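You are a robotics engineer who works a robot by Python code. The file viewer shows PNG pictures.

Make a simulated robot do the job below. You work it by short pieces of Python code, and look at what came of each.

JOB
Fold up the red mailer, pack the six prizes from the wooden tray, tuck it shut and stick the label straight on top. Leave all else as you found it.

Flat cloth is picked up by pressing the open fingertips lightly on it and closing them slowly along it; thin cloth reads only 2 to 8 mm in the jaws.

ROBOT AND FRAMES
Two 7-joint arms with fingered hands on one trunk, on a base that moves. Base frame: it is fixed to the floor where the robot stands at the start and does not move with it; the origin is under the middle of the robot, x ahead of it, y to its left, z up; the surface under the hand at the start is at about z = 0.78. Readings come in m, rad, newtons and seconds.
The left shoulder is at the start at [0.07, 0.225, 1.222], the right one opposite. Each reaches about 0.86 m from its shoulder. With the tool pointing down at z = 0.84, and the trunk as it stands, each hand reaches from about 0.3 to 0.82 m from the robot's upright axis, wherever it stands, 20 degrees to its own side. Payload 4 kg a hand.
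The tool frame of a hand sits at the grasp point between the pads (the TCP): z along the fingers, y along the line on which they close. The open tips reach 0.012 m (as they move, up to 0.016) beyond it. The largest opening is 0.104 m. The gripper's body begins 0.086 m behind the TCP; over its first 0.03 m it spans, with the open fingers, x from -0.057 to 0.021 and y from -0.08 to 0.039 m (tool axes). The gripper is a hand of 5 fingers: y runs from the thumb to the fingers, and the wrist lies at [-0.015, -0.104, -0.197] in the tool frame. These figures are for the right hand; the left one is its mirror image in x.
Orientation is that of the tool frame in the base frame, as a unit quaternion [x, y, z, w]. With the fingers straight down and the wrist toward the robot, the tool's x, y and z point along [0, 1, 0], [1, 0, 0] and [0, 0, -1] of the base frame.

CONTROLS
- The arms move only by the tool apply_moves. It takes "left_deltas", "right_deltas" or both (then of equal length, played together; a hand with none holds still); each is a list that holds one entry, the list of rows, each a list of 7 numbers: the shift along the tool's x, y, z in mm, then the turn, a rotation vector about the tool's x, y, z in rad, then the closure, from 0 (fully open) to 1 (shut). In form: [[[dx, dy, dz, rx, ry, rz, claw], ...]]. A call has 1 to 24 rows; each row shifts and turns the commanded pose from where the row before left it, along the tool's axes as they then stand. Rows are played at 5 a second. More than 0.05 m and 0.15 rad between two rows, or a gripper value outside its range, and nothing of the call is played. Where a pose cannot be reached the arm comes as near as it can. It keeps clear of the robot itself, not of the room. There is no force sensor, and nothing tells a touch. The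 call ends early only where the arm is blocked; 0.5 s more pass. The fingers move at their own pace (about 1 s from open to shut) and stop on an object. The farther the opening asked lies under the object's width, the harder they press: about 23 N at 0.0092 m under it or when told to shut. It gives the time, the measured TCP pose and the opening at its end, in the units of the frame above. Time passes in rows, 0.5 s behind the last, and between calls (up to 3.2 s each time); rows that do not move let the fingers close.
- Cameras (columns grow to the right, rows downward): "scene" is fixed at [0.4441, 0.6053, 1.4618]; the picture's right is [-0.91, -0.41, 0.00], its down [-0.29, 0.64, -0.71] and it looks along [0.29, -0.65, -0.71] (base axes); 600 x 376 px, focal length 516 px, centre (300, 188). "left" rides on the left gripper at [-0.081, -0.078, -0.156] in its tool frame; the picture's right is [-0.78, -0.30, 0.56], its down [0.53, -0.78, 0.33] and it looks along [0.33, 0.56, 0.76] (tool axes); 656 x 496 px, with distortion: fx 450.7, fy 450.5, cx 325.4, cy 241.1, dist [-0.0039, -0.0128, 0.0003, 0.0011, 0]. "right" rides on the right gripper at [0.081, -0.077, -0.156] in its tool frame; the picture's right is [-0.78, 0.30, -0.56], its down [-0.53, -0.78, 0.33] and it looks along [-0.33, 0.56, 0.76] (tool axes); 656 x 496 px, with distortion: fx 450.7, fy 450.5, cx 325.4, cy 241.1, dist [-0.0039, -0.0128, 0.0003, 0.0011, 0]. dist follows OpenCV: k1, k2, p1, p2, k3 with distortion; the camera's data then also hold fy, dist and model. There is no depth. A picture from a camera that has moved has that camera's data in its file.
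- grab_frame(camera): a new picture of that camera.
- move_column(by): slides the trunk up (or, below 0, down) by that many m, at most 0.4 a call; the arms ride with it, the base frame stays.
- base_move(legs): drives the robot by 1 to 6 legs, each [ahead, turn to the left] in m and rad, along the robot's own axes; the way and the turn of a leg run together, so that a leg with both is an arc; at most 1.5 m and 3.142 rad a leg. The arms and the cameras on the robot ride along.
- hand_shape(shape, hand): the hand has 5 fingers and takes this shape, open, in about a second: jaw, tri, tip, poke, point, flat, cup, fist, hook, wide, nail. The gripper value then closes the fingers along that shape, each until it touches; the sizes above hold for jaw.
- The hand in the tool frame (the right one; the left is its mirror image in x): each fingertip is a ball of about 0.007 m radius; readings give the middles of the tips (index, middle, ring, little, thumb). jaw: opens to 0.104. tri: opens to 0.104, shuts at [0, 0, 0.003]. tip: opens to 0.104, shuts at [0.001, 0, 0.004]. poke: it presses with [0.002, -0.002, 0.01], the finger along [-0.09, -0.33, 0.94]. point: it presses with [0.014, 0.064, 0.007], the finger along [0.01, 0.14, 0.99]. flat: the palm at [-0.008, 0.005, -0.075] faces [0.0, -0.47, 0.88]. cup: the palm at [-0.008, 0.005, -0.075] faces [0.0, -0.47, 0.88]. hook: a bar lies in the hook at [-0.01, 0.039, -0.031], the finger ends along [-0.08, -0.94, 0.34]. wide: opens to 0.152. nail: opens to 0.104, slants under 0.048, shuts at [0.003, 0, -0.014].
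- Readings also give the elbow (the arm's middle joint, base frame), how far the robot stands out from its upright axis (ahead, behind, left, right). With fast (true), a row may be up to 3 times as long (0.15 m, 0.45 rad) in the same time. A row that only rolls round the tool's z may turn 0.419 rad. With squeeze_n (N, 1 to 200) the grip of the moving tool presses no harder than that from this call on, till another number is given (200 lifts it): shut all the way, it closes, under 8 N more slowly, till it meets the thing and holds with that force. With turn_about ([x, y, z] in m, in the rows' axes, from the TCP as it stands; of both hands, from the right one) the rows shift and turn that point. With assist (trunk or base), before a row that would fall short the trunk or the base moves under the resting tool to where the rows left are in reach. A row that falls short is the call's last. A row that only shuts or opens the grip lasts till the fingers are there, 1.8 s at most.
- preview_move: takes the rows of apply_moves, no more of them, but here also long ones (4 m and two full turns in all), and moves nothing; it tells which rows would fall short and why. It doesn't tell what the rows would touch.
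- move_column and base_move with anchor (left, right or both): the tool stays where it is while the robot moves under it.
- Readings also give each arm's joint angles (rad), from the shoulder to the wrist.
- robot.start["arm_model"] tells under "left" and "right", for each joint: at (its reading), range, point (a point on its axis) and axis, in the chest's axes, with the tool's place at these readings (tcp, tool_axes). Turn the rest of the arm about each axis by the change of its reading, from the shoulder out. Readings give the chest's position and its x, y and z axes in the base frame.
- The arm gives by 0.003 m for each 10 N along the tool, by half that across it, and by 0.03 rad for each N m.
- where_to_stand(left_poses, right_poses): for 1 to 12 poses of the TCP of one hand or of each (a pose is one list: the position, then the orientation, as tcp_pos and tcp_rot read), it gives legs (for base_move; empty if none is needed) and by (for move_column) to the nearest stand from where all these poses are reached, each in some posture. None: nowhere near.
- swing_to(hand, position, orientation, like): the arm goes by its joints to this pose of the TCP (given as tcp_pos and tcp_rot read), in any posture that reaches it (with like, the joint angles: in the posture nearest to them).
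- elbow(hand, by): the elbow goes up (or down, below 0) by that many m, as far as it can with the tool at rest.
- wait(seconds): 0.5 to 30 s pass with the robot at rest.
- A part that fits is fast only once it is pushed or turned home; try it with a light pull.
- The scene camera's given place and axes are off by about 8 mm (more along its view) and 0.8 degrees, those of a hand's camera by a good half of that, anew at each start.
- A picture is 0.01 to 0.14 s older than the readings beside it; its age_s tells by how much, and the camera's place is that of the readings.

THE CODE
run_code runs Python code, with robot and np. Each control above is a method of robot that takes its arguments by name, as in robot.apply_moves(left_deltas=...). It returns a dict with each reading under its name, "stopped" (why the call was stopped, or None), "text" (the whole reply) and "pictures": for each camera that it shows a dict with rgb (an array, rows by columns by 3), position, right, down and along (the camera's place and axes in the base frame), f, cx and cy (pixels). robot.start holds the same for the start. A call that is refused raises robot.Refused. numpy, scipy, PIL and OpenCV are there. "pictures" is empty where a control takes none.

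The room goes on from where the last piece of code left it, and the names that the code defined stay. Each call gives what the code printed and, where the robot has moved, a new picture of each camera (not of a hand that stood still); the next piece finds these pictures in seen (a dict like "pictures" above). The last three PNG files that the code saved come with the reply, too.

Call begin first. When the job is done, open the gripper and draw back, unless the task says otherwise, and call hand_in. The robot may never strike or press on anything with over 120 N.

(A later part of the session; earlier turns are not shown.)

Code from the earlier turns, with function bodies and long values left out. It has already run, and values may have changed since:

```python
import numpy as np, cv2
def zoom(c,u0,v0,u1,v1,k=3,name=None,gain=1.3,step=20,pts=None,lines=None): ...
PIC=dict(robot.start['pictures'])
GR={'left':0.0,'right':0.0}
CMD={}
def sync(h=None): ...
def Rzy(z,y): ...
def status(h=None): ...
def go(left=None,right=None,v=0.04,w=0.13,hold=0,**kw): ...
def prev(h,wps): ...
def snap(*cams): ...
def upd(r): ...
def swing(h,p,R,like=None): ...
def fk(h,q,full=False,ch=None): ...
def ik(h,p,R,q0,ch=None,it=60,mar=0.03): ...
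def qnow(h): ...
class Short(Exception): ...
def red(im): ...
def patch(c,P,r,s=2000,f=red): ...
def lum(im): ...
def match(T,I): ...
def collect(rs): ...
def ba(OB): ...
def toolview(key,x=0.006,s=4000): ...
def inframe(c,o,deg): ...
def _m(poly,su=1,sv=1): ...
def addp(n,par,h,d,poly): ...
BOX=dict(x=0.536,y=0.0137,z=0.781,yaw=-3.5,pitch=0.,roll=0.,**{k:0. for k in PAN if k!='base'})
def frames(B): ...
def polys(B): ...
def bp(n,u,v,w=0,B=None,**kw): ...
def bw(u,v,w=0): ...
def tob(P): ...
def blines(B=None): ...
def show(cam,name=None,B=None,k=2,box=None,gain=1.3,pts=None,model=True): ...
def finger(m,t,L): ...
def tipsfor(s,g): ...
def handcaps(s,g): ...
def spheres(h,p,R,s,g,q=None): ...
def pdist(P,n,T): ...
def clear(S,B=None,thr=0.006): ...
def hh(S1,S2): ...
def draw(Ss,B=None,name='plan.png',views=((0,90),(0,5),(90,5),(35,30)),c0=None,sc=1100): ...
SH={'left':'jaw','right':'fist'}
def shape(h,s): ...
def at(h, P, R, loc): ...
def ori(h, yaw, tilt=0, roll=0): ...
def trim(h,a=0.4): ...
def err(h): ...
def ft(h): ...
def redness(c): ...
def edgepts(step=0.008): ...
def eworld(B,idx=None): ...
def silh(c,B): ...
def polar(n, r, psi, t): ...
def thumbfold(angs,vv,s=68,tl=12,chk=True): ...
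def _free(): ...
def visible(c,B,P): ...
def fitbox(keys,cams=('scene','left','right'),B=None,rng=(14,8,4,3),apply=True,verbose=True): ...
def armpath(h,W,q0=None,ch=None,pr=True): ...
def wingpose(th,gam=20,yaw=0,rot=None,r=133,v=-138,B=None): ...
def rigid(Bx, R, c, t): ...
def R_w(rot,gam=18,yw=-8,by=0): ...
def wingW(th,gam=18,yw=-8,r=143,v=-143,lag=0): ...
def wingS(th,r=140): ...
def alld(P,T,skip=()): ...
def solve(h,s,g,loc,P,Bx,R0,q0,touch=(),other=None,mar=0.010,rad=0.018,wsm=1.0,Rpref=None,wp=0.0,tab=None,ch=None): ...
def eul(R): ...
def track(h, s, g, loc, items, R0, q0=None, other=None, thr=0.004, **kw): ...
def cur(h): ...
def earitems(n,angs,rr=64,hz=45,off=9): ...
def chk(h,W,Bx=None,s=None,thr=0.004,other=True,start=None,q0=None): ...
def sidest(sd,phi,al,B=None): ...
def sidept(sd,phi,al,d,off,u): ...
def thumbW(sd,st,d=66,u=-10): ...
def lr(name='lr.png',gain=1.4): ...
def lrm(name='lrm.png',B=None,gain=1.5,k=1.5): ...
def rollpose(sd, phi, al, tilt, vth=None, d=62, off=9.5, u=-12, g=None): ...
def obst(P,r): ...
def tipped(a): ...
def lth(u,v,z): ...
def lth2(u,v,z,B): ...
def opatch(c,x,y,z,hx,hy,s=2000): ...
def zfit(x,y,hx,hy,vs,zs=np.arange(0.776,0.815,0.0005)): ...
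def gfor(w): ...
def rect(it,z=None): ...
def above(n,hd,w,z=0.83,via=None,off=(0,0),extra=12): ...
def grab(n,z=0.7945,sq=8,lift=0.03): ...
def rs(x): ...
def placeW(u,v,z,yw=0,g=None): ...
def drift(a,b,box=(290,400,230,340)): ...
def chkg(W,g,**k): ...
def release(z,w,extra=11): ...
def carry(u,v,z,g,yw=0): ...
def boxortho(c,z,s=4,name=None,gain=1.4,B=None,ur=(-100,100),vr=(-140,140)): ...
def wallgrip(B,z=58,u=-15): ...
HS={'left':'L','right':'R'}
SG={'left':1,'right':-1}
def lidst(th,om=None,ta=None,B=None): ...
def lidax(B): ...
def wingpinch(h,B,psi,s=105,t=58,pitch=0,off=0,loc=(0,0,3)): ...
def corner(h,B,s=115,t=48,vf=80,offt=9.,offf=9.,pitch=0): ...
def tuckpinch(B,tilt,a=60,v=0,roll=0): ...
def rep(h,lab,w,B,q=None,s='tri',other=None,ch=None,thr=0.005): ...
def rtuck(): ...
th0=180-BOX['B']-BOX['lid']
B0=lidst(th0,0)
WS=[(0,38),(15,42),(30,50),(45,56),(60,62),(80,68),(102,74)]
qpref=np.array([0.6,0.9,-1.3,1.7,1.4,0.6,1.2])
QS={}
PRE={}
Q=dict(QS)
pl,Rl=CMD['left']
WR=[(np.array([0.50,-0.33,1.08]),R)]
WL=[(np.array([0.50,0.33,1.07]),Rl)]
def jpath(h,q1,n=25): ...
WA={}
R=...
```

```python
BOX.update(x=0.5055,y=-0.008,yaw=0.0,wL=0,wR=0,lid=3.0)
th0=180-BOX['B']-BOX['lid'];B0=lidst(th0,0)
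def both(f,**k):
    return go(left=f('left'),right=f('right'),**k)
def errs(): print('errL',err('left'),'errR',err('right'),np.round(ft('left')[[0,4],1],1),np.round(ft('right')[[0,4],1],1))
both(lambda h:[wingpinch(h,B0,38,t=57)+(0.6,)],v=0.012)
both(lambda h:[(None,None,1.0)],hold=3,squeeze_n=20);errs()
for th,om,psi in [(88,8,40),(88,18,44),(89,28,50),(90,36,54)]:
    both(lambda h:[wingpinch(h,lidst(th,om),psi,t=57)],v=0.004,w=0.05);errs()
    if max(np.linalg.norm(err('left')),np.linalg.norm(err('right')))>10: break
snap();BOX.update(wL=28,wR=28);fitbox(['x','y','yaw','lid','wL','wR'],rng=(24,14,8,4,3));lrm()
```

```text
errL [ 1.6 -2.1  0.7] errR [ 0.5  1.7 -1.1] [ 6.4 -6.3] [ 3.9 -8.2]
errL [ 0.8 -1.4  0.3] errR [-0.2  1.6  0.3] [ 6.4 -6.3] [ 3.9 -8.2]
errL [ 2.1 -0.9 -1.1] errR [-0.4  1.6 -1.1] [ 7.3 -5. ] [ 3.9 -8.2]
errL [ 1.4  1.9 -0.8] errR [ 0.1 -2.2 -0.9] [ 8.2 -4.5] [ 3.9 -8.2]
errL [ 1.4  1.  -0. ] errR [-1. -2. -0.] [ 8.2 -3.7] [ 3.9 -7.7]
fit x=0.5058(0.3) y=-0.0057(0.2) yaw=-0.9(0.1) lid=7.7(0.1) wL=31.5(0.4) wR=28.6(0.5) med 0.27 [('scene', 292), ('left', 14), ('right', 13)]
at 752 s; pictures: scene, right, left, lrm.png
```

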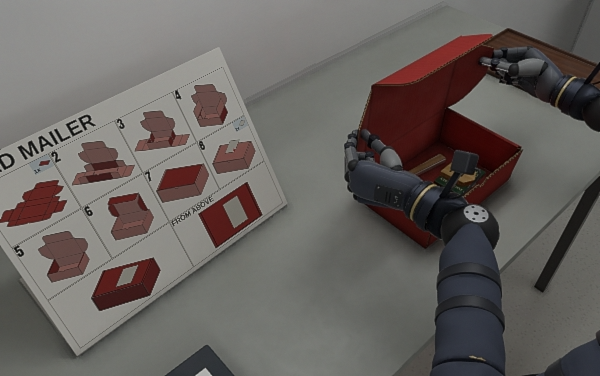

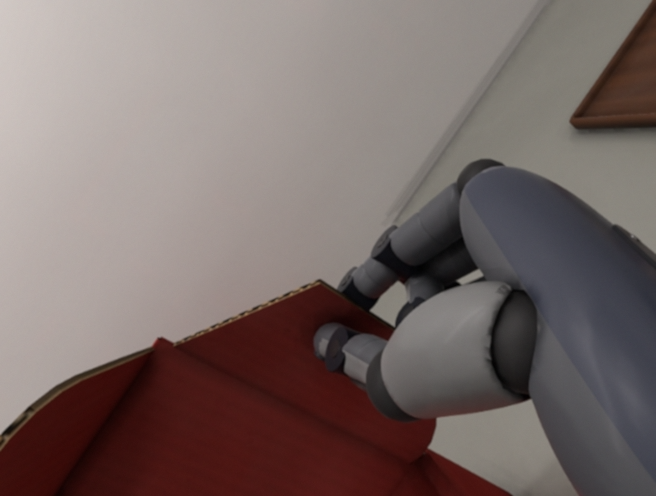

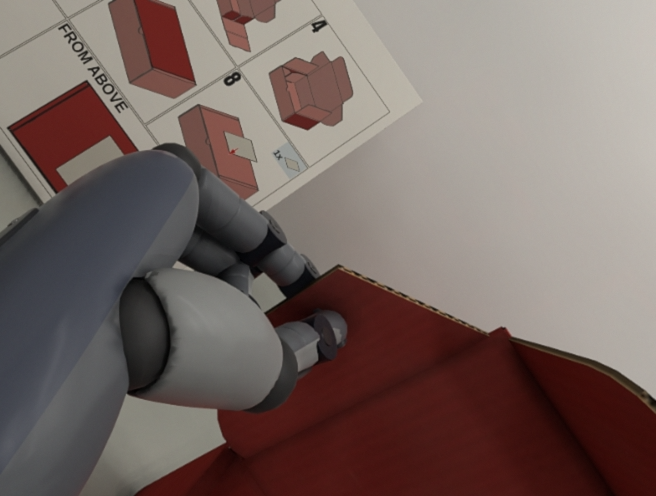

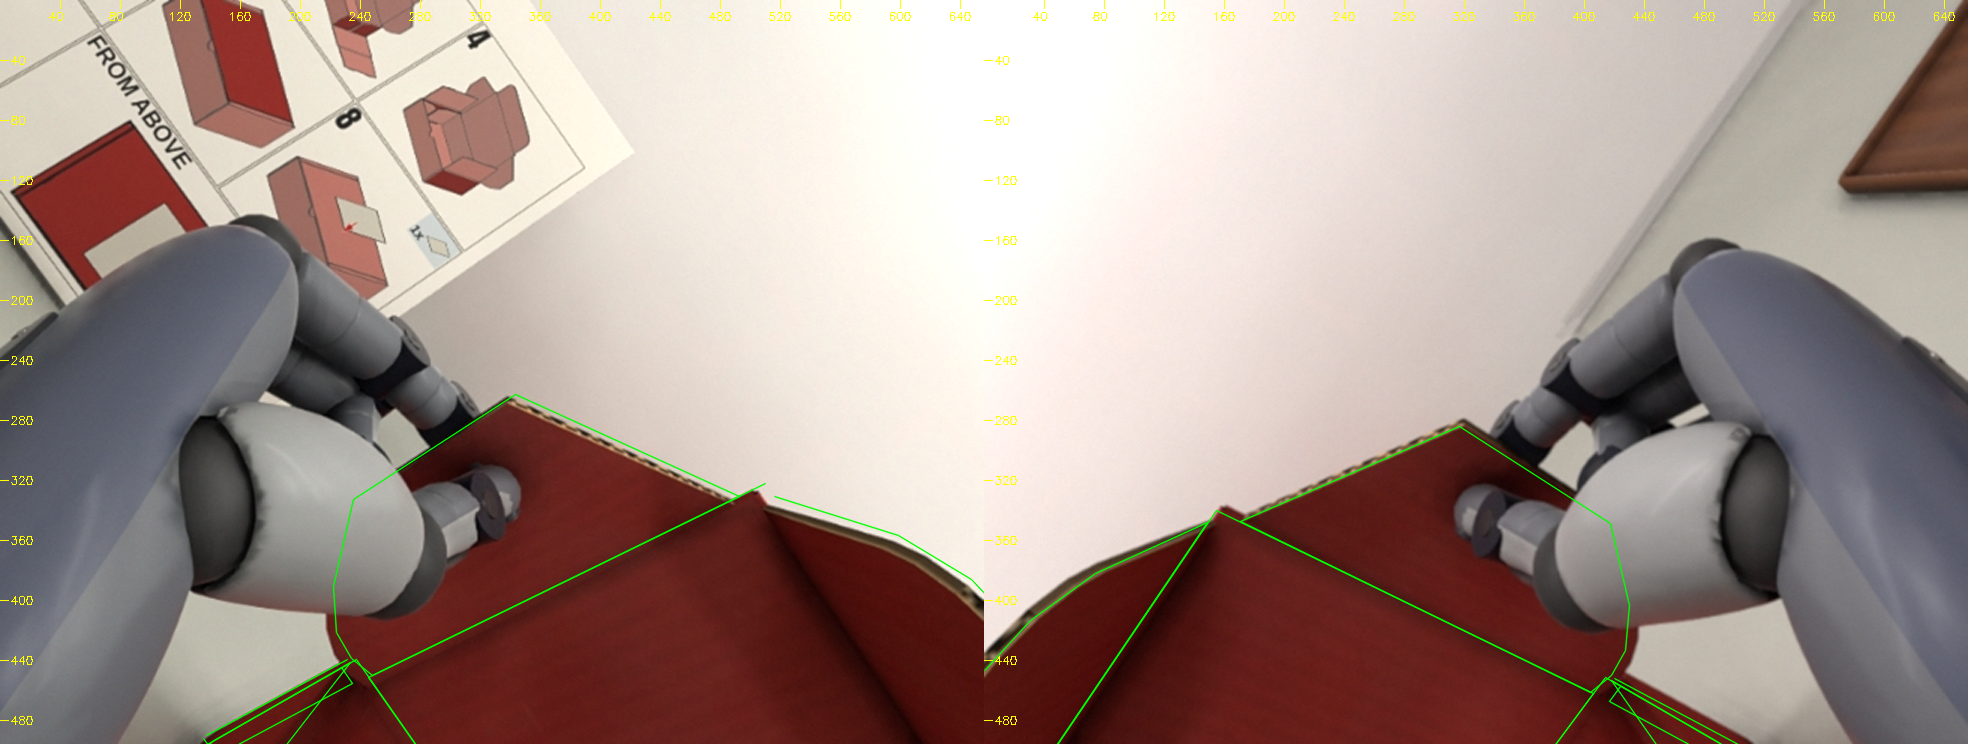

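```python
BOX.update(x=0.5055,y=-0.0075,yaw=-0.2)
WS=[(92,50,58),(93,65,62),(93,80,66),(93,92,68),(93,101,69)]
for h in ('left','right'): print(prev(h,[wingpinch(h,lidst(th,om),psi,t=57) for th,om,psi in WS])[:60])
for th,om,psi in WS:
    both(lambda h:[wingpinch(h,lidst(th,om),psi,t=57)],v=0.006,w=0.05,**({'squeeze_n':10} if om>=80 else {}));errs();print(hh(cur('left'),cur('right')))
    if max(np.linalg.norm(err('left')),np.linalg.norm(err('right')))>10: break
snap();status();BOX.update(wL=98,wR=98,lid=2);b=fitbox(['lid','wL','wR'],rng=(24,14,8,4,3));lrm()
```

```text
every row is in reach
left fingertips at the last pose, as n
every row is in reach
right fingertips at the last pose, as 
errL [2.  1.6 0. ] errR [-1.6 -1.2 -0.2] [ 6.7 -3.7] [ 3.9 -7.7]
(235, 'fore', 'fore')
errL [1.4 0.6 0.6] errR [-2.7 -1.4 -1. ] [ 6.1 -5. ] [ 4.1 -7.7]
(178, 'fore', 'fore')
errL [ 1.8  0.1 -1.2] errR [-0.7 -1.9 -1.1] [ 5.9 -6.3] [ 5.6 -7.4]
(118, 'fore', 'fore')
errL [1.3 0.3 0.4] errR [-1.2 -1.1 -0.4] [ 7.1 -6. ] [ 5.8 -7.4]
(79, 'fore', 'fore')
errL [2.1 2.  1.3] errR [-2.  -2.8  0.2] [ 6.2 -6. ] [ 7.1 -8.3]
(53, 'fore', 'fore')
left p=[0.5432 0.0991 0.972 ] gap=0.0058 q=[ 0.29  0.42 -1.    1.98  2.13  1.39 -0.22] err(mm)=[2.1 2.  1.3] ang=0.010
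right p=[ 0.5384 -0.1151  0.9709] gap=0.0029 q=[ 0.71  0.57 -1.5   2.    2.39  1.7   0.05] err(mm)=[-2.  -2.8  0.2] ang=0.005
fit lid=1.4(0.1) wL=95.5(1.1) wR=96.4(1.5) med 0.93 [('scene', 315), ('left', 1), ('right', 8)]
at 757 s; pictures: scene, right, left, lrm.png
```

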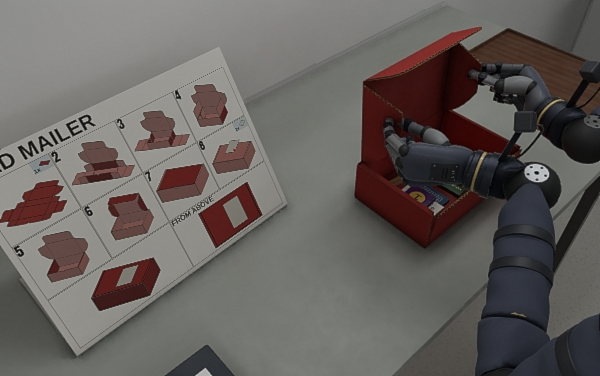

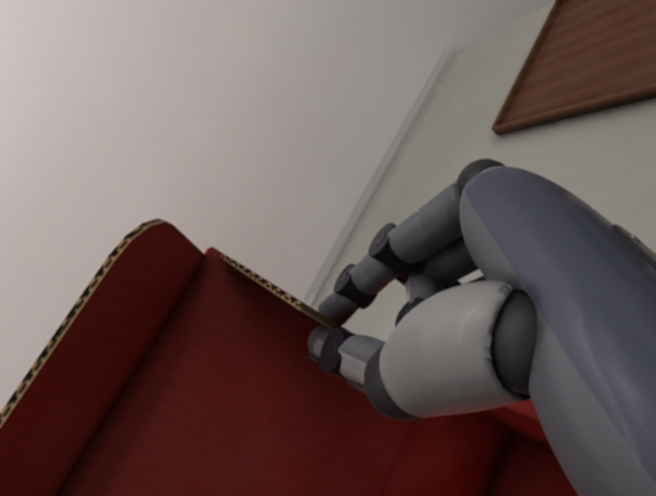

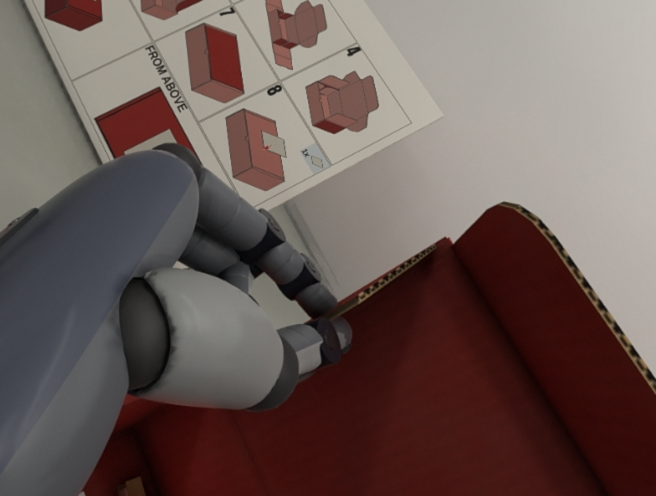

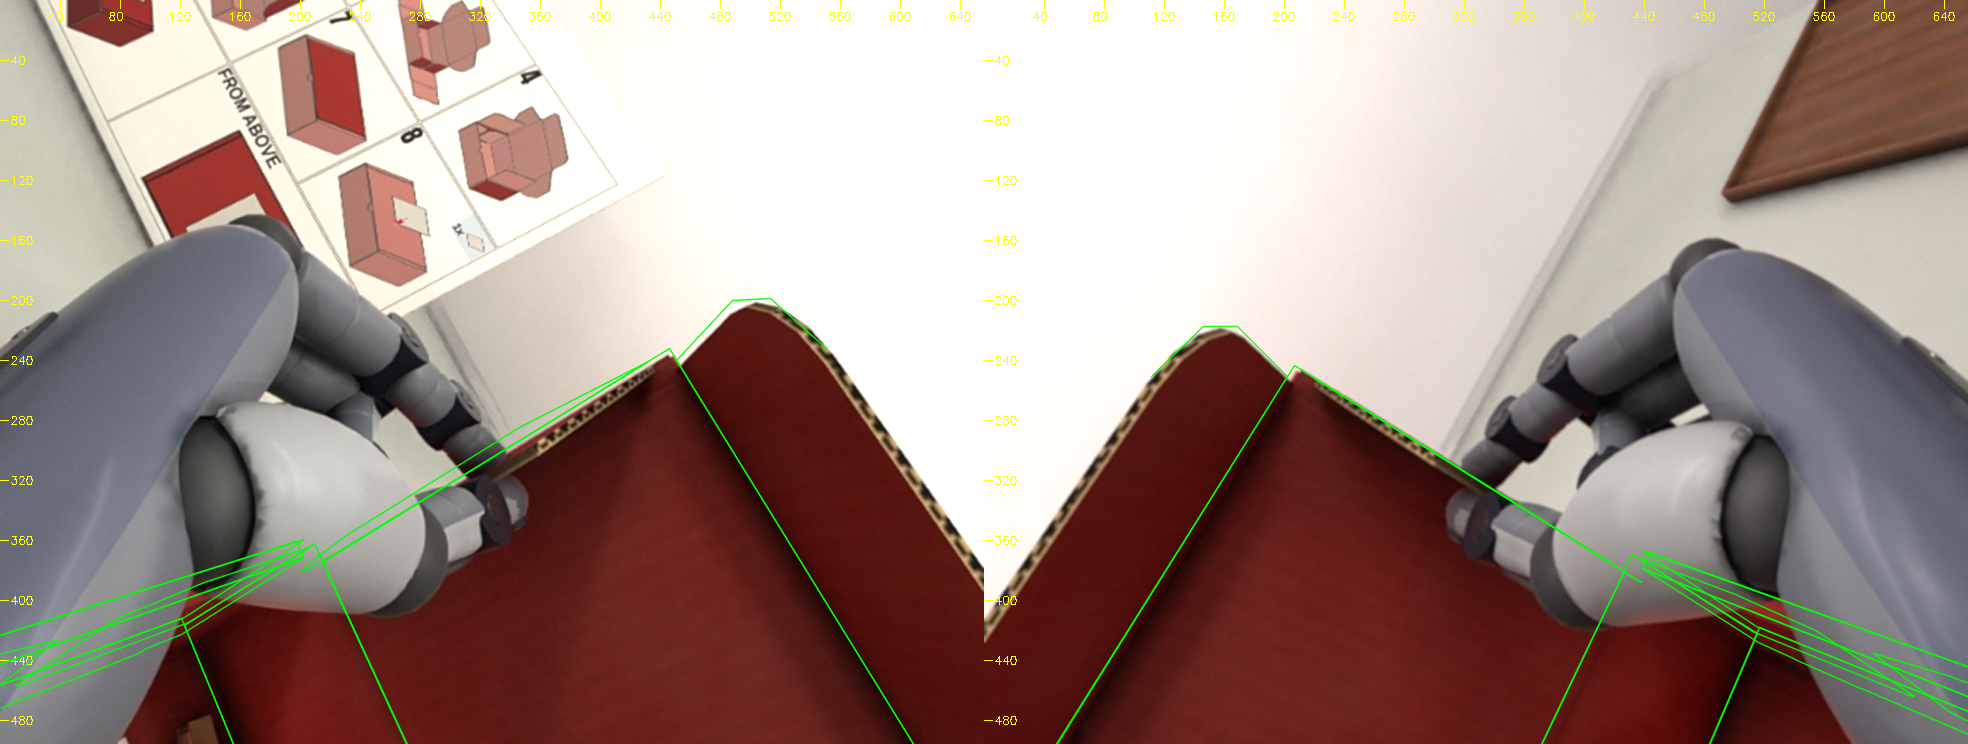

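```python
both(lambda h:[wingpinch(h,lidst(93,om),psi,t=57) for om,psi in [(85,66),(66,60)]],v=0.008,w=0.05);errs()
both(lambda h:[(None,None,0.62)],hold=2)
def back(h):
    p,R=CMD[h];return [(p-R[:,2]*0.045,R),(p-R[:,2]*0.05+[0,SG[h]*0.07,0],R)]
for h in ('left','right'): chk(h,back(h),Bx=lidst(93,62))
both(back,v=0.02)
snap();status();BOX.update(wL=62,wR=62,lid=2);fitbox(['x','y','yaw','lid','wL','wR','tuck']);lrm()
```

```text
errL [2.1 0.1 0.8] errR [-0.9  1.2  1. ] [ 6.2 -4.7] [ 5.8 -7.2]
chk left margin 0.31 ikerr 0.000 {}
chk right margin 0.32 ikerr 0.000 {}
left p=[0.5037 0.2264 0.9733] gap=0.0399 q=[ 0.1   0.97 -0.87  2.2   2.23  1.12  0.11] err(mm)=[ 1.5 -0.3  0.6] ang=0.006
right p=[ 0.5017 -0.2421  0.974 ] gap=0.0393 q=[ 0.66  1.11 -1.52  2.2   2.3   1.34  0.34] err(mm)=[ 0.7 -0.5  1.3] ang=0.004
fit x=0.5069(0.3) y=-0.0048(0.3) yaw=-0.8(0.2) lid=3.1(0.2) wL=63.8(0.3) wR=60.8(0.3) tuck=62.7(0.4) med 0.35 [('scene', 293), ('left', 13), ('right', 15)]
at 763 s; pictures: scene, right, left, lrm.png
```

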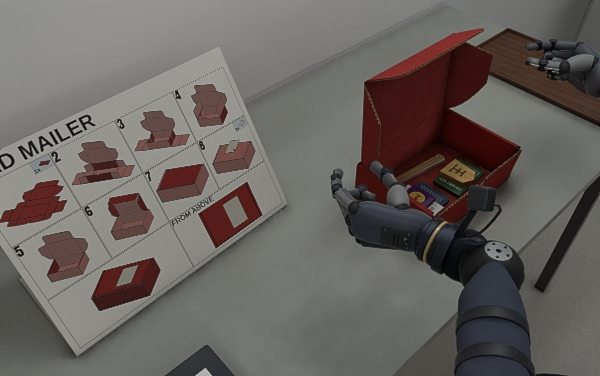

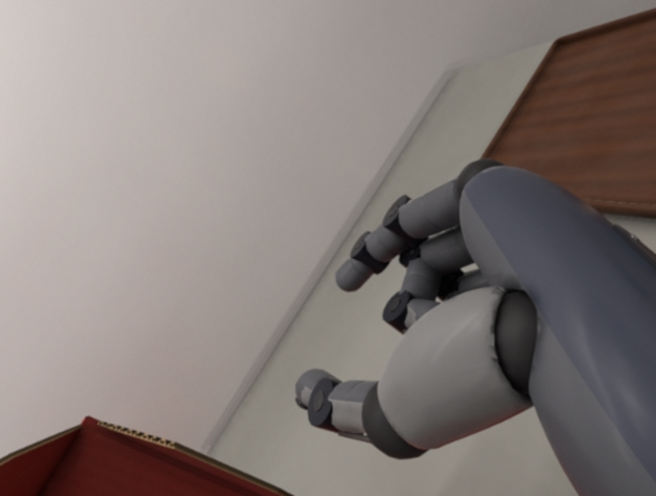

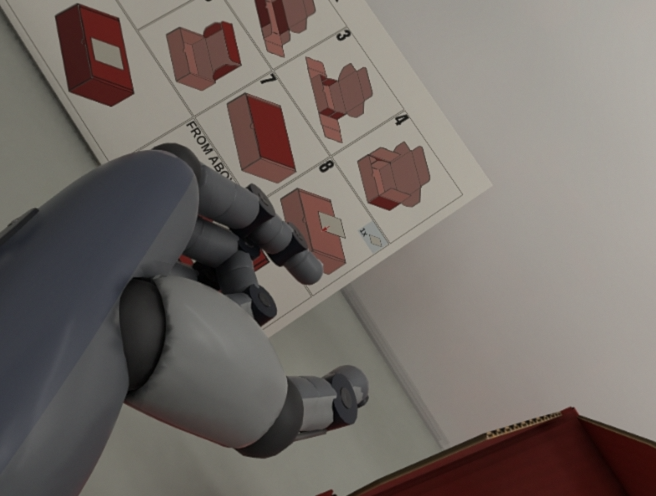

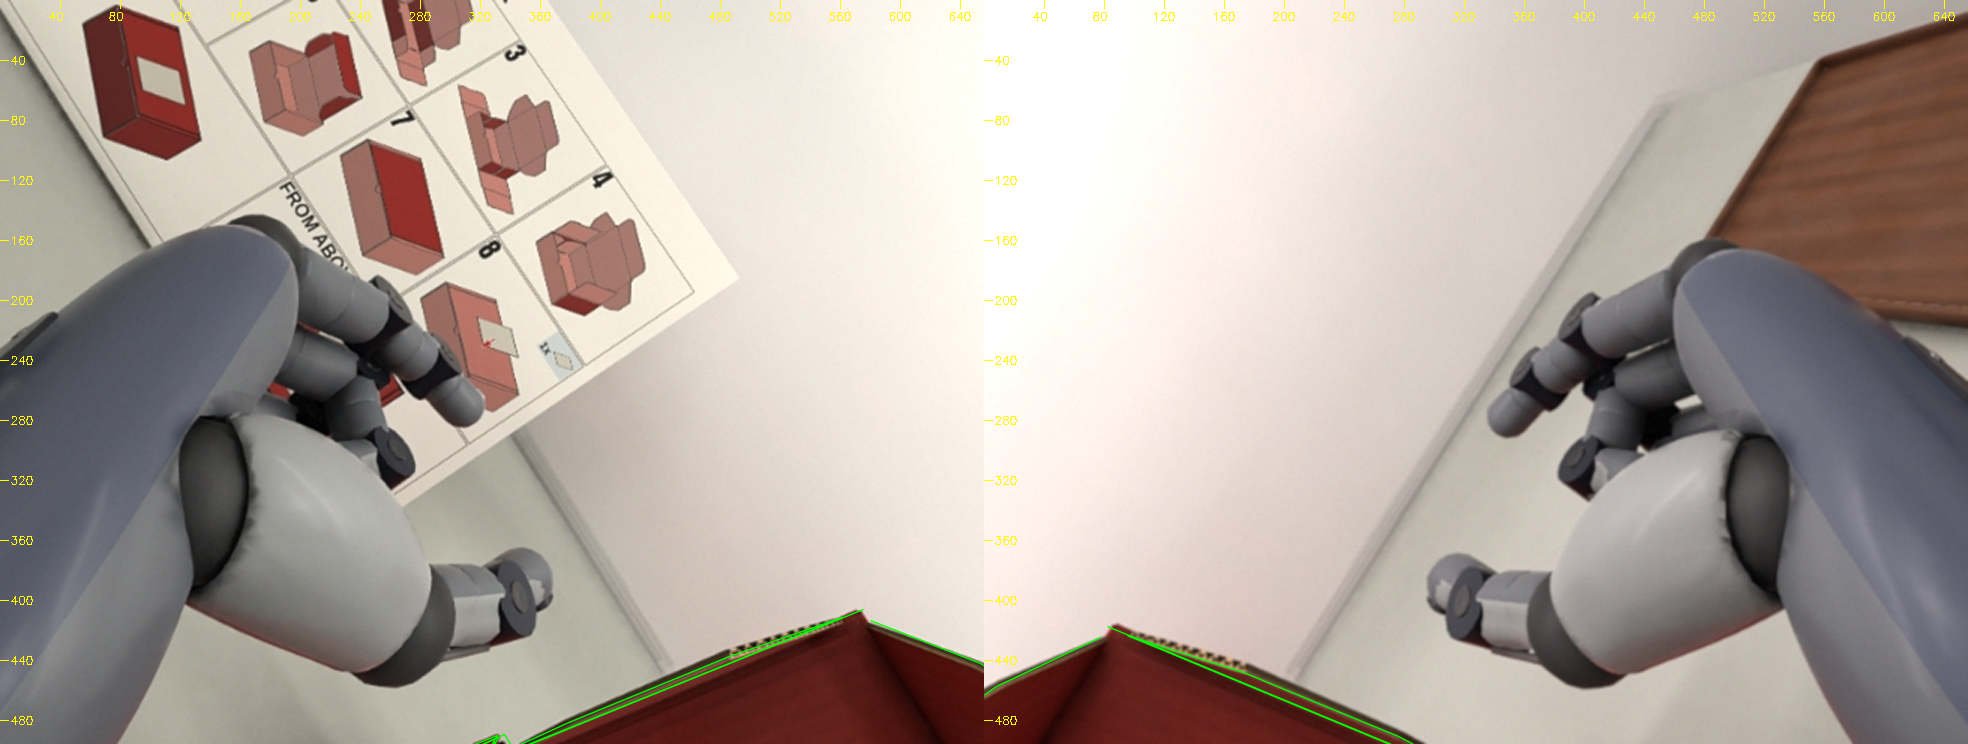

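```python
BOX.update(x=0.5062,y=-0.0062,yaw=-0.6,lid=2.8)
th0=180-BOX['B']-BOX['lid']
def cg(h,th,om,offt=8.,offf=9.,s=118,t=52,beta=37,B=None,pitch=0):
    B=lidst(th,om,B=B);S,Vv,N=lidax(B);C=-SG[h]*Vv;b=np.radians(beta)
    y=np.cos(b)*N+np.sin(b)*C;z=np.cos(b)*C-np.sin(b)*N;z=z*np.cos(np.radians(pitch))-S*np.sin(np.radians(pitch));R=Rzy(z,y)
    T=bp('w'+HS[h],164+s,SG[h]*(114.5+t),-offt,B=B);O=bp('lid',164+s,0,-offf,B=B)
    half=((O-T)@N)/np.cos(b)*500
    return (at(h,T,R,[0,-half,3]),R,float(np.clip((59-half)/52,0,1)))
def sh(w,d): return (w[0]+np.array(d),)+tuple(w[1:])
CW={}
for h in ('left','right'):
    w0=cg(h,th0,62,offt=16,offf=14)
    CW[h]=[sh(w0,[-0.04,SG[h]*0.085,0.01]),sh(w0,[0,SG[h]*0.04,0]),w0]
    q=None
    for w in CW[h]: q,S=rep(h,'app',w,lidst(th0,62),q if q is not None else np.array([0.8,0.6,-0.6,1.0,2.3,-1.4,-0.1]),thr=0.008)
    for th,om,of in [(th0,62,13),(th0,80,13),(th0,96,12),(80,96,8),(60,96,8),(45,95,8),(33,92,8)]:
        q,S=rep(h,(round(th),om),cg(h,th,om,offf=of),lidst(th,om),q)
```

```text
l app [0.549 0.214 0.991] g0.50 m0.36  [ 0.8  0.6 -0.6  0.8  2.4 -1.6 -0.1] [] room 102 
l app [0.589 0.169 0.981] g0.50 m0.32  [ 1.   0.4 -0.7  0.5  2.3 -1.7 -0.2] [] room 73 
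l app [0.589 0.129 0.981] g0.50 m0.43  [ 0.9  0.4 -0.7  0.6  2.3 -1.6 -0.2] [('lid', 'f1', 5), ('lid', 'f0', 6), ('wL', 'f1', 6), ('wL', 'f0', 6)] room 74 
l (92, 62) [0.587 0.121 0.981] g0.47 m0.46  [ 0.9  0.4 -0.7  0.6  2.3 -1.5 -0.2] [('wL', 'th', 0), ('lid', 'f1', 4)] room 76 
l (92, 80) [0.583 0.103 0.981] g0.38 m0.52  [ 0.9  0.4 -0.7  0.7  2.3 -1.5 -0.1] [('wL', 'th', 0), ('lid', 'f1', 4), ('lid', 'f0', 5)] room 80 
l (92, 96) [0.581 0.088 0.981] g0.36 m0.55  [ 0.8  0.4 -0.7  0.8  2.3 -1.5 -0.1] [('wL', 'th', 0), ('lid', 'f1', 3), ('lid', 'f0', 3)] room 81 
l (80, 96) [0.555 0.09  0.975] g0.41 m0.56  [ 0.7  0.4 -0.6  1.   2.3 -1.4 -0.3] [('lid', 'f1', -1), ('lid', 'f0', 0), ('wL', 'th', 1), ('lid', 'f2', 5)] room 102 
l (60, 96) [0.519 0.09  0.955] g0.41 m0.59  [ 0.6  0.5 -0.6  1.1  2.3 -1.3 -0.6] [('lid', 'f1', -1), ('lid', 'f0', 0), ('wL', 'th', 1), ('lid', 'f2', 5)] room 127 
l (45, 95) [0.498 0.091 0.932] g0.41 m0.62  [ 0.5  0.5 -0.5  1.2  2.2 -1.3 -0.8] [('lid', 'f1', -1), ('lid', 'f0', 0), ('wL', 'th', 1)] room 114 
l (33, 92) [0.486 0.094 0.91 ] g0.41 m0.64  [ 0.5  0.5 -0.5  1.3  2.2 -1.3 -1.1] [('lid', 'f1', -1), ('lid', 'f0', 0), ('wL', 'th', 1)] room 95 
r app [ 0.546 -0.228  0.991] g0.50 m0.36  [ 0.8  0.6 -0.6  0.8  2.4 -1.6 -0.1] [] room 118 
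r app [ 0.586 -0.183  0.981] g0.50 m0.33  [ 0.9  0.4 -0.7  0.5  2.3 -1.7 -0.2] [] room 108 
r app [ 0.586 -0.143  0.981] g0.50 m0.44  [ 0.9  0.4 -0.7  0.6  2.3 -1.6 -0.2] [('lid', 'f1', 5), ('lid', 'f0', 6), ('wR', 'f1', 6), ('wR', 'f0', 6)] room 113 
r (92, 62) [ 0.584 -0.135  0.981] g0.47 m0.47  [ 0.9  0.4 -0.7  0.7  2.3 -1.5 -0.2] [('wR', 'th', 0), ('lid', 'f1', 4)] room 116 
r (92, 80) [ 0.58  -0.117  0.981] g0.38 m0.52  [ 0.8  0.4 -0.7  0.7  2.3 -1.5 -0.1] [('wR', 'th', 0), ('lid', 'f1', 4), ('lid', 'f0', 5)] room 122 
r (92, 96) [ 0.579 -0.102  0.981] g0.36 m0.55  [ 0.8  0.4 -0.7  0.8  2.3 -1.4 -0.1] [('wR', 'th', 0), ('lid', 'f1', 3), ('lid', 'f0', 3)] room 128 
r (80, 96) [ 0.553 -0.103  0.975] g0.41 m0.56  [ 0.7  0.5 -0.6  1.   2.3 -1.4 -0.3] [('lid', 'f1', -1), ('lid', 'f0', 0), ('wR', 'th', 1), ('lid', 'f2', 5)] room 129 
r (60, 96) [ 0.517 -0.103  0.955] g0.41 m0.59  [ 0.6  0.5 -0.6  1.2  2.3 -1.3 -0.6] [('lid', 'f1', -1), ('lid', 'f0', 0), ('wR', 'th', 1), ('lid', 'f2', 5)] room 123 
r (45, 95) [ 0.496 -0.104  0.932] g0.41 m0.62  [ 0.5  0.5 -0.5  1.2  2.2 -1.3 -0.8] [('lid', 'f1', -1), ('lid', 'f0', 0), ('wR', 'th', 1)] room 110 
r (33, 92) [ 0.484 -0.106  0.91 ] g0.41 m0.64  [ 0.4  0.5 -0.5  1.3  2.2 -1.3 -1.1] [('lid', 'f1', -1), ('lid', 'f0', 0), ('wR', 'th', 1)] room 95
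at 763 s; pictures: none, as the robot has not moved
```

```python
both(lambda h:[(np.array([0.51,SG[h]*0.30,1.06]),CMD[h][1])],v=0.03)
upd(robot.move_column(by=-0.06));sync('left');sync('right')
shape('left','tri');shape('right','tri');both(lambda h:[(None,None,0.5)],hold=2)
ok=True
for h in ('left','right'):
    PRE[h]=(CW[h][0][0]+[-0.02,SG[h]*0.04,0.01],CW[h][0][1])
    QS[h],e=ik(h,*PRE[h],np.array([0.7,0.8,-0.5,1.0,2.3,-1.4,-0.1]));j=jpath(h,QS[h]);print(h,np.round(qnow(h),1),np.round(QS[h],2),round(e,4),j);ok&=min(j)>40 and e<1e-3
if ok:
    for h in ('left','right'): swing(h,*PRE[h],like=QS[h])
    for h in ('left','right'): chk(h,CW[h][:2],Bx=lidst(th0,62));print(prev(h,CW[h])[:30])
    both(lambda h:CW[h][:2],v=0.02,hold=1)
    snap();status();fitbox(['x','y','yaw','lid','wL','wR']);lrm()
```

```text
left [ 0.1  1.4 -0.7  2.4  2.5  1.1  0.2] [ 0.76  0.75 -0.51  1.    2.44 -1.64  0.05] 0.0 (85, 82)
right [ 0.8  1.4 -1.5  2.3  2.5  1.2  0.3] [ 0.77  0.75 -0.51  0.98  2.45 -1.65  0.04] 0.0 (51, 128)
chk left margin 0.37 ikerr 0.000 {}
every row is in reach
left fin
chk right margin 0.37 ikerr 0.000 {}
every row is in reach
right fi
left p=[0.5886 0.1683 0.9806] gap=0.0515 q=[ 0.9   0.49 -0.53  0.76  2.28 -1.6   0.  ] err(mm)=[-0.6 -0.4 -0.4] ang=0.004
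right p=[ 0.5872 -0.1826  0.9813] gap=0.0520 q=[ 0.91  0.5  -0.55  0.76  2.3  -1.6  -0.  ] err(mm)=[0.9 0.2 0.3] ang=0.010
fit x=0.5069(0.1) y=-0.0041(0.2) yaw=-0.8(0.1) lid=2.9(0.1) wL=63.5(0.4) wR=62.9(0.8) med 0.48 [('scene', 399), ('left', 136), ('right', 117)]
at 780 s; pictures: scene, right, left, lrm.png
```

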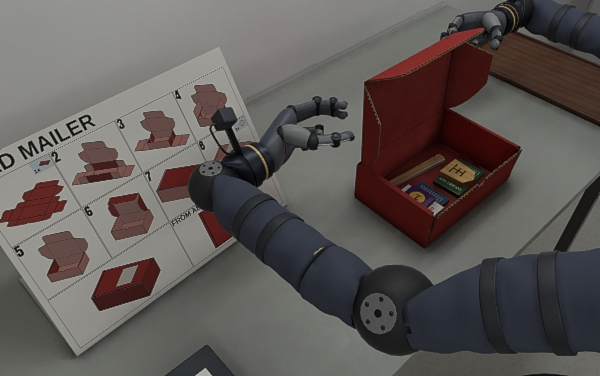

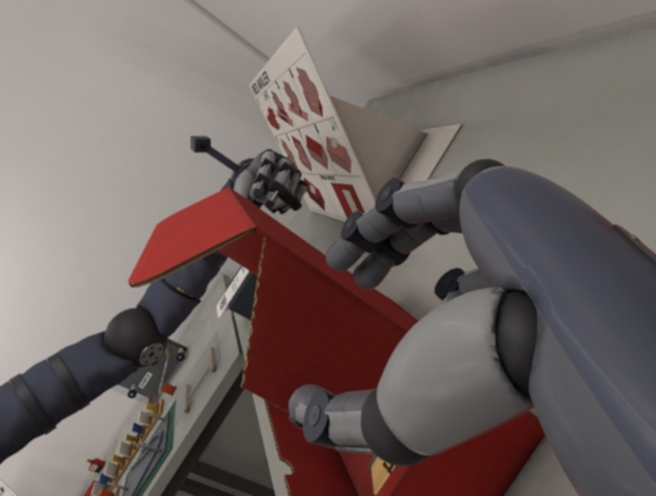

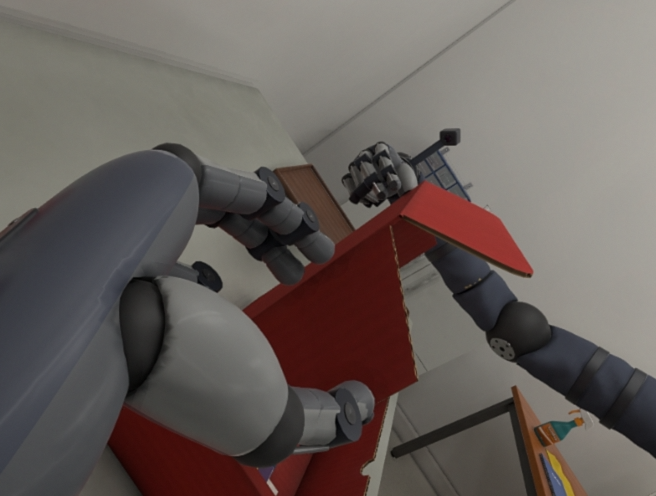

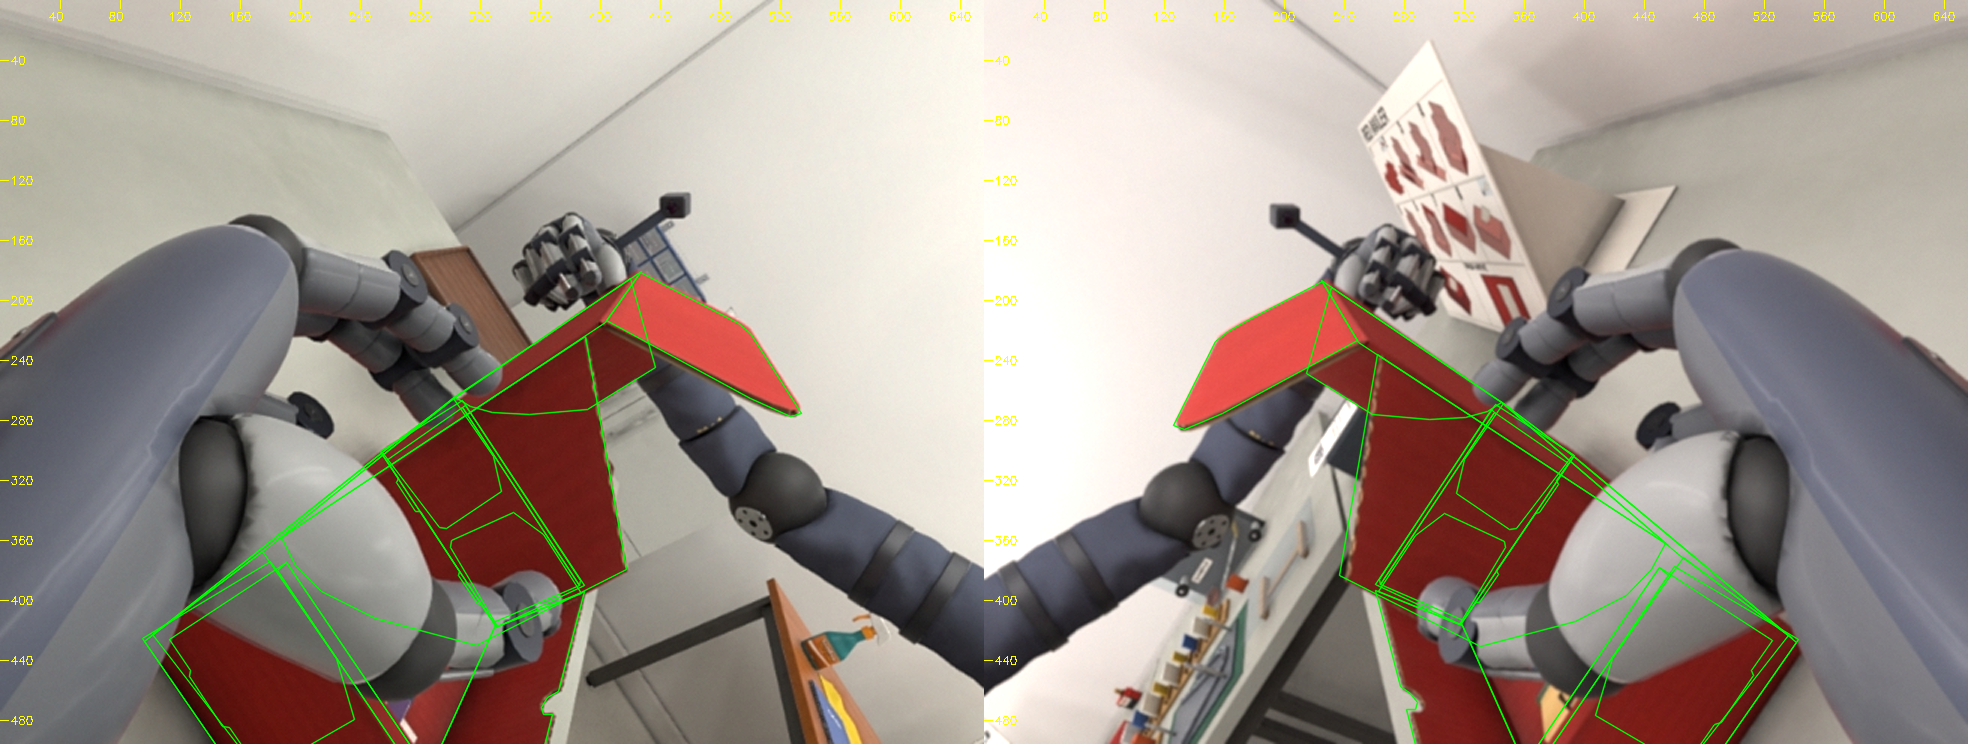

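```python
BOX.update(x=0.5065,y=-0.005,yaw=-0.7,lid=2.9);th0=180-BOX['B']-BOX['lid']
def errs(): print('errL',err('left'),'errR',err('right'),np.round(ft('left')[[0,1,4],1],1),np.round(ft('right')[[0,1,4],1],1),'cmd %.1f'%(59-52*GR['left']))
both(lambda h:[cg(h,th0,62,offt=16,offf=14),cg(h,th0,66,offf=13),cg(h,th0,80,offt=7,offf=13),cg(h,th0,96,offt=6.5,offf=11)],v=0.008,squeeze_n=25,hold=1);errs()
snap();BOX.update(wL=94,wR=94);b=fitbox(['x','y','yaw','lid','wL','wR'],apply=False);lrm(B=b)
```

```text
errL [ 0.6 -1.7  0.2] errR [ 0.4 -0.7  0.6] [ 40.4  39.8 -42.5] [ 38.5  39.8 -43.1] cmd 39.7
fit x=0.5052(0.1) y=-0.0034(0.3) yaw=-0.9(0.1) lid=4.6(0.1) wL=99.7(0.9) wR=92.6(0.5) med 0.56 [('scene', 373), ('left', 82), ('right', 114)]
at 783 s; pictures: scene, right, left, lrm.png
```

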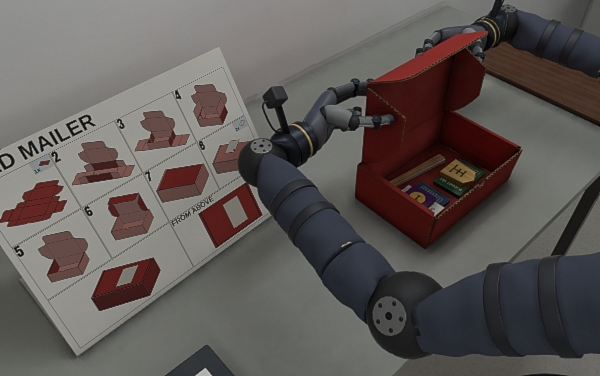

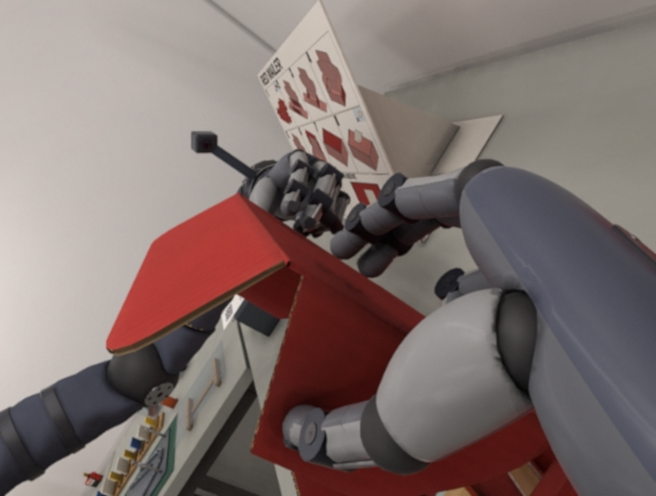

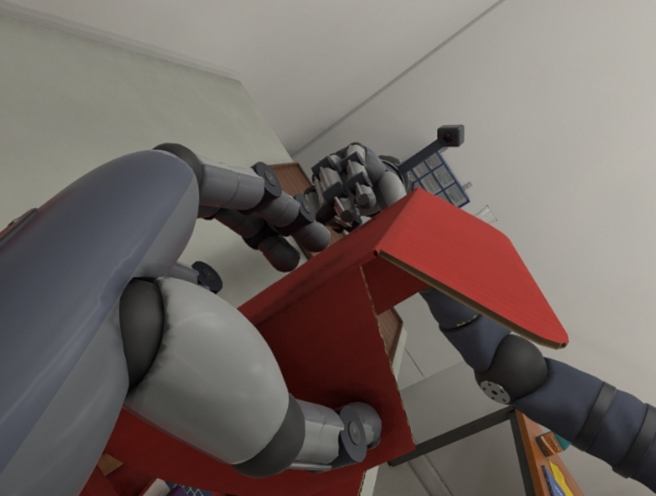

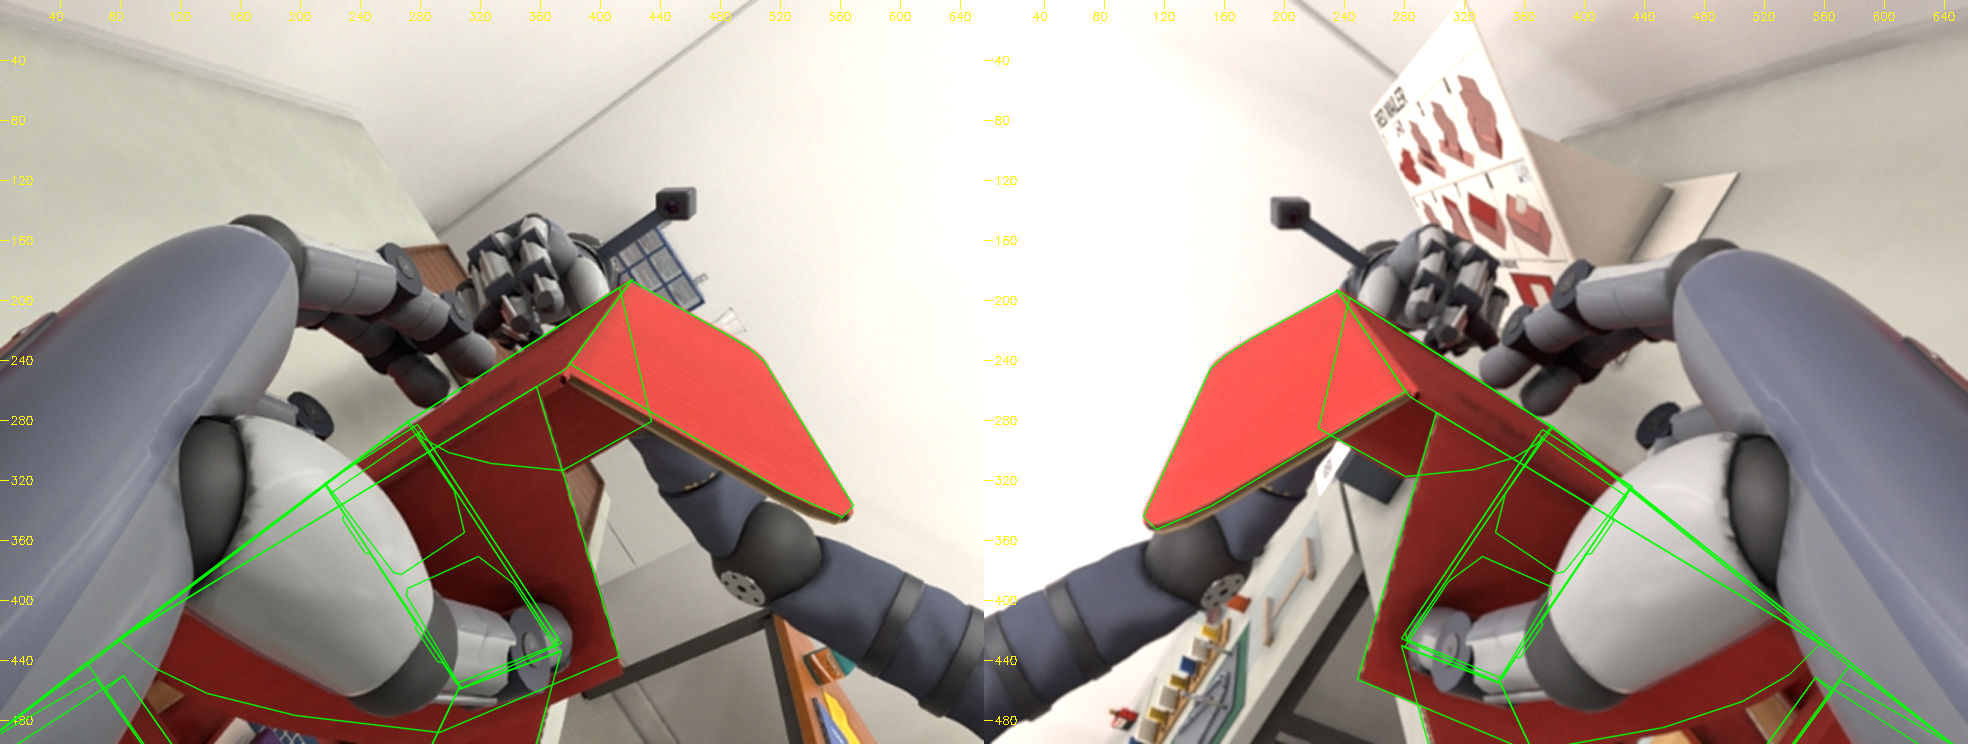

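```python
BOX.update(y=-0.003,yaw=-0.8)
for th in (88,80,73,66):
    both(lambda h:[cg(h,th,96,offt=6.5,offf=6)],v=0.007,w=0.05);errs()
    if max(np.linalg.norm(err('left')),np.linalg.norm(err('right')))>6: break
snap();b=fitbox(['x','y','yaw','pitch','lid','wL','wR'],B=lidst(th,96),apply=False);lrm(B=b);print(180-b['B']-b['lid'])
zoom(PIC['scene'],300,40,560,260,4,'sc.png',gain=2);
```

```text
errL [-1.4 -1.1 -0.2] errR [-0.2 -0.1  1.1] [ 37.2  36.8 -39.2] [ 35.8  36.4 -39. ] cmd 36.6
errL [-0.2  1.3  1.1] errR [ 0.5 -0.5  1. ] [ 37.2  36.8 -37.1] [ 37.6  36.4 -36.9] cmd 36.6
errL [0.  0.2 0.7] errR [-0.9  0.2  2.3] [ 37.2  36.8 -37.1] [ 37.6  36.4 -37.9] cmd 36.6
errL [-0.2 -0.7 -0.9] errR [0.2 1.3 0.8] [ 37.2  36.8 -37.6] [ 33.7  33.7 -35.2] cmd 36.6
fit x=0.5052(0.2) y=-0.0023(0.3) yaw=-0.2(0.1) pitch=-1.6(0.1) lid=26.4(0.1) wL=97.1(0.9) wR=100.3(1.4) med 0.6 [('scene', 307), ('left', 60), ('right', 82)]
68.0559284320806
at 788 s; pictures: scene, right, left, lrm.png, sc.png
```

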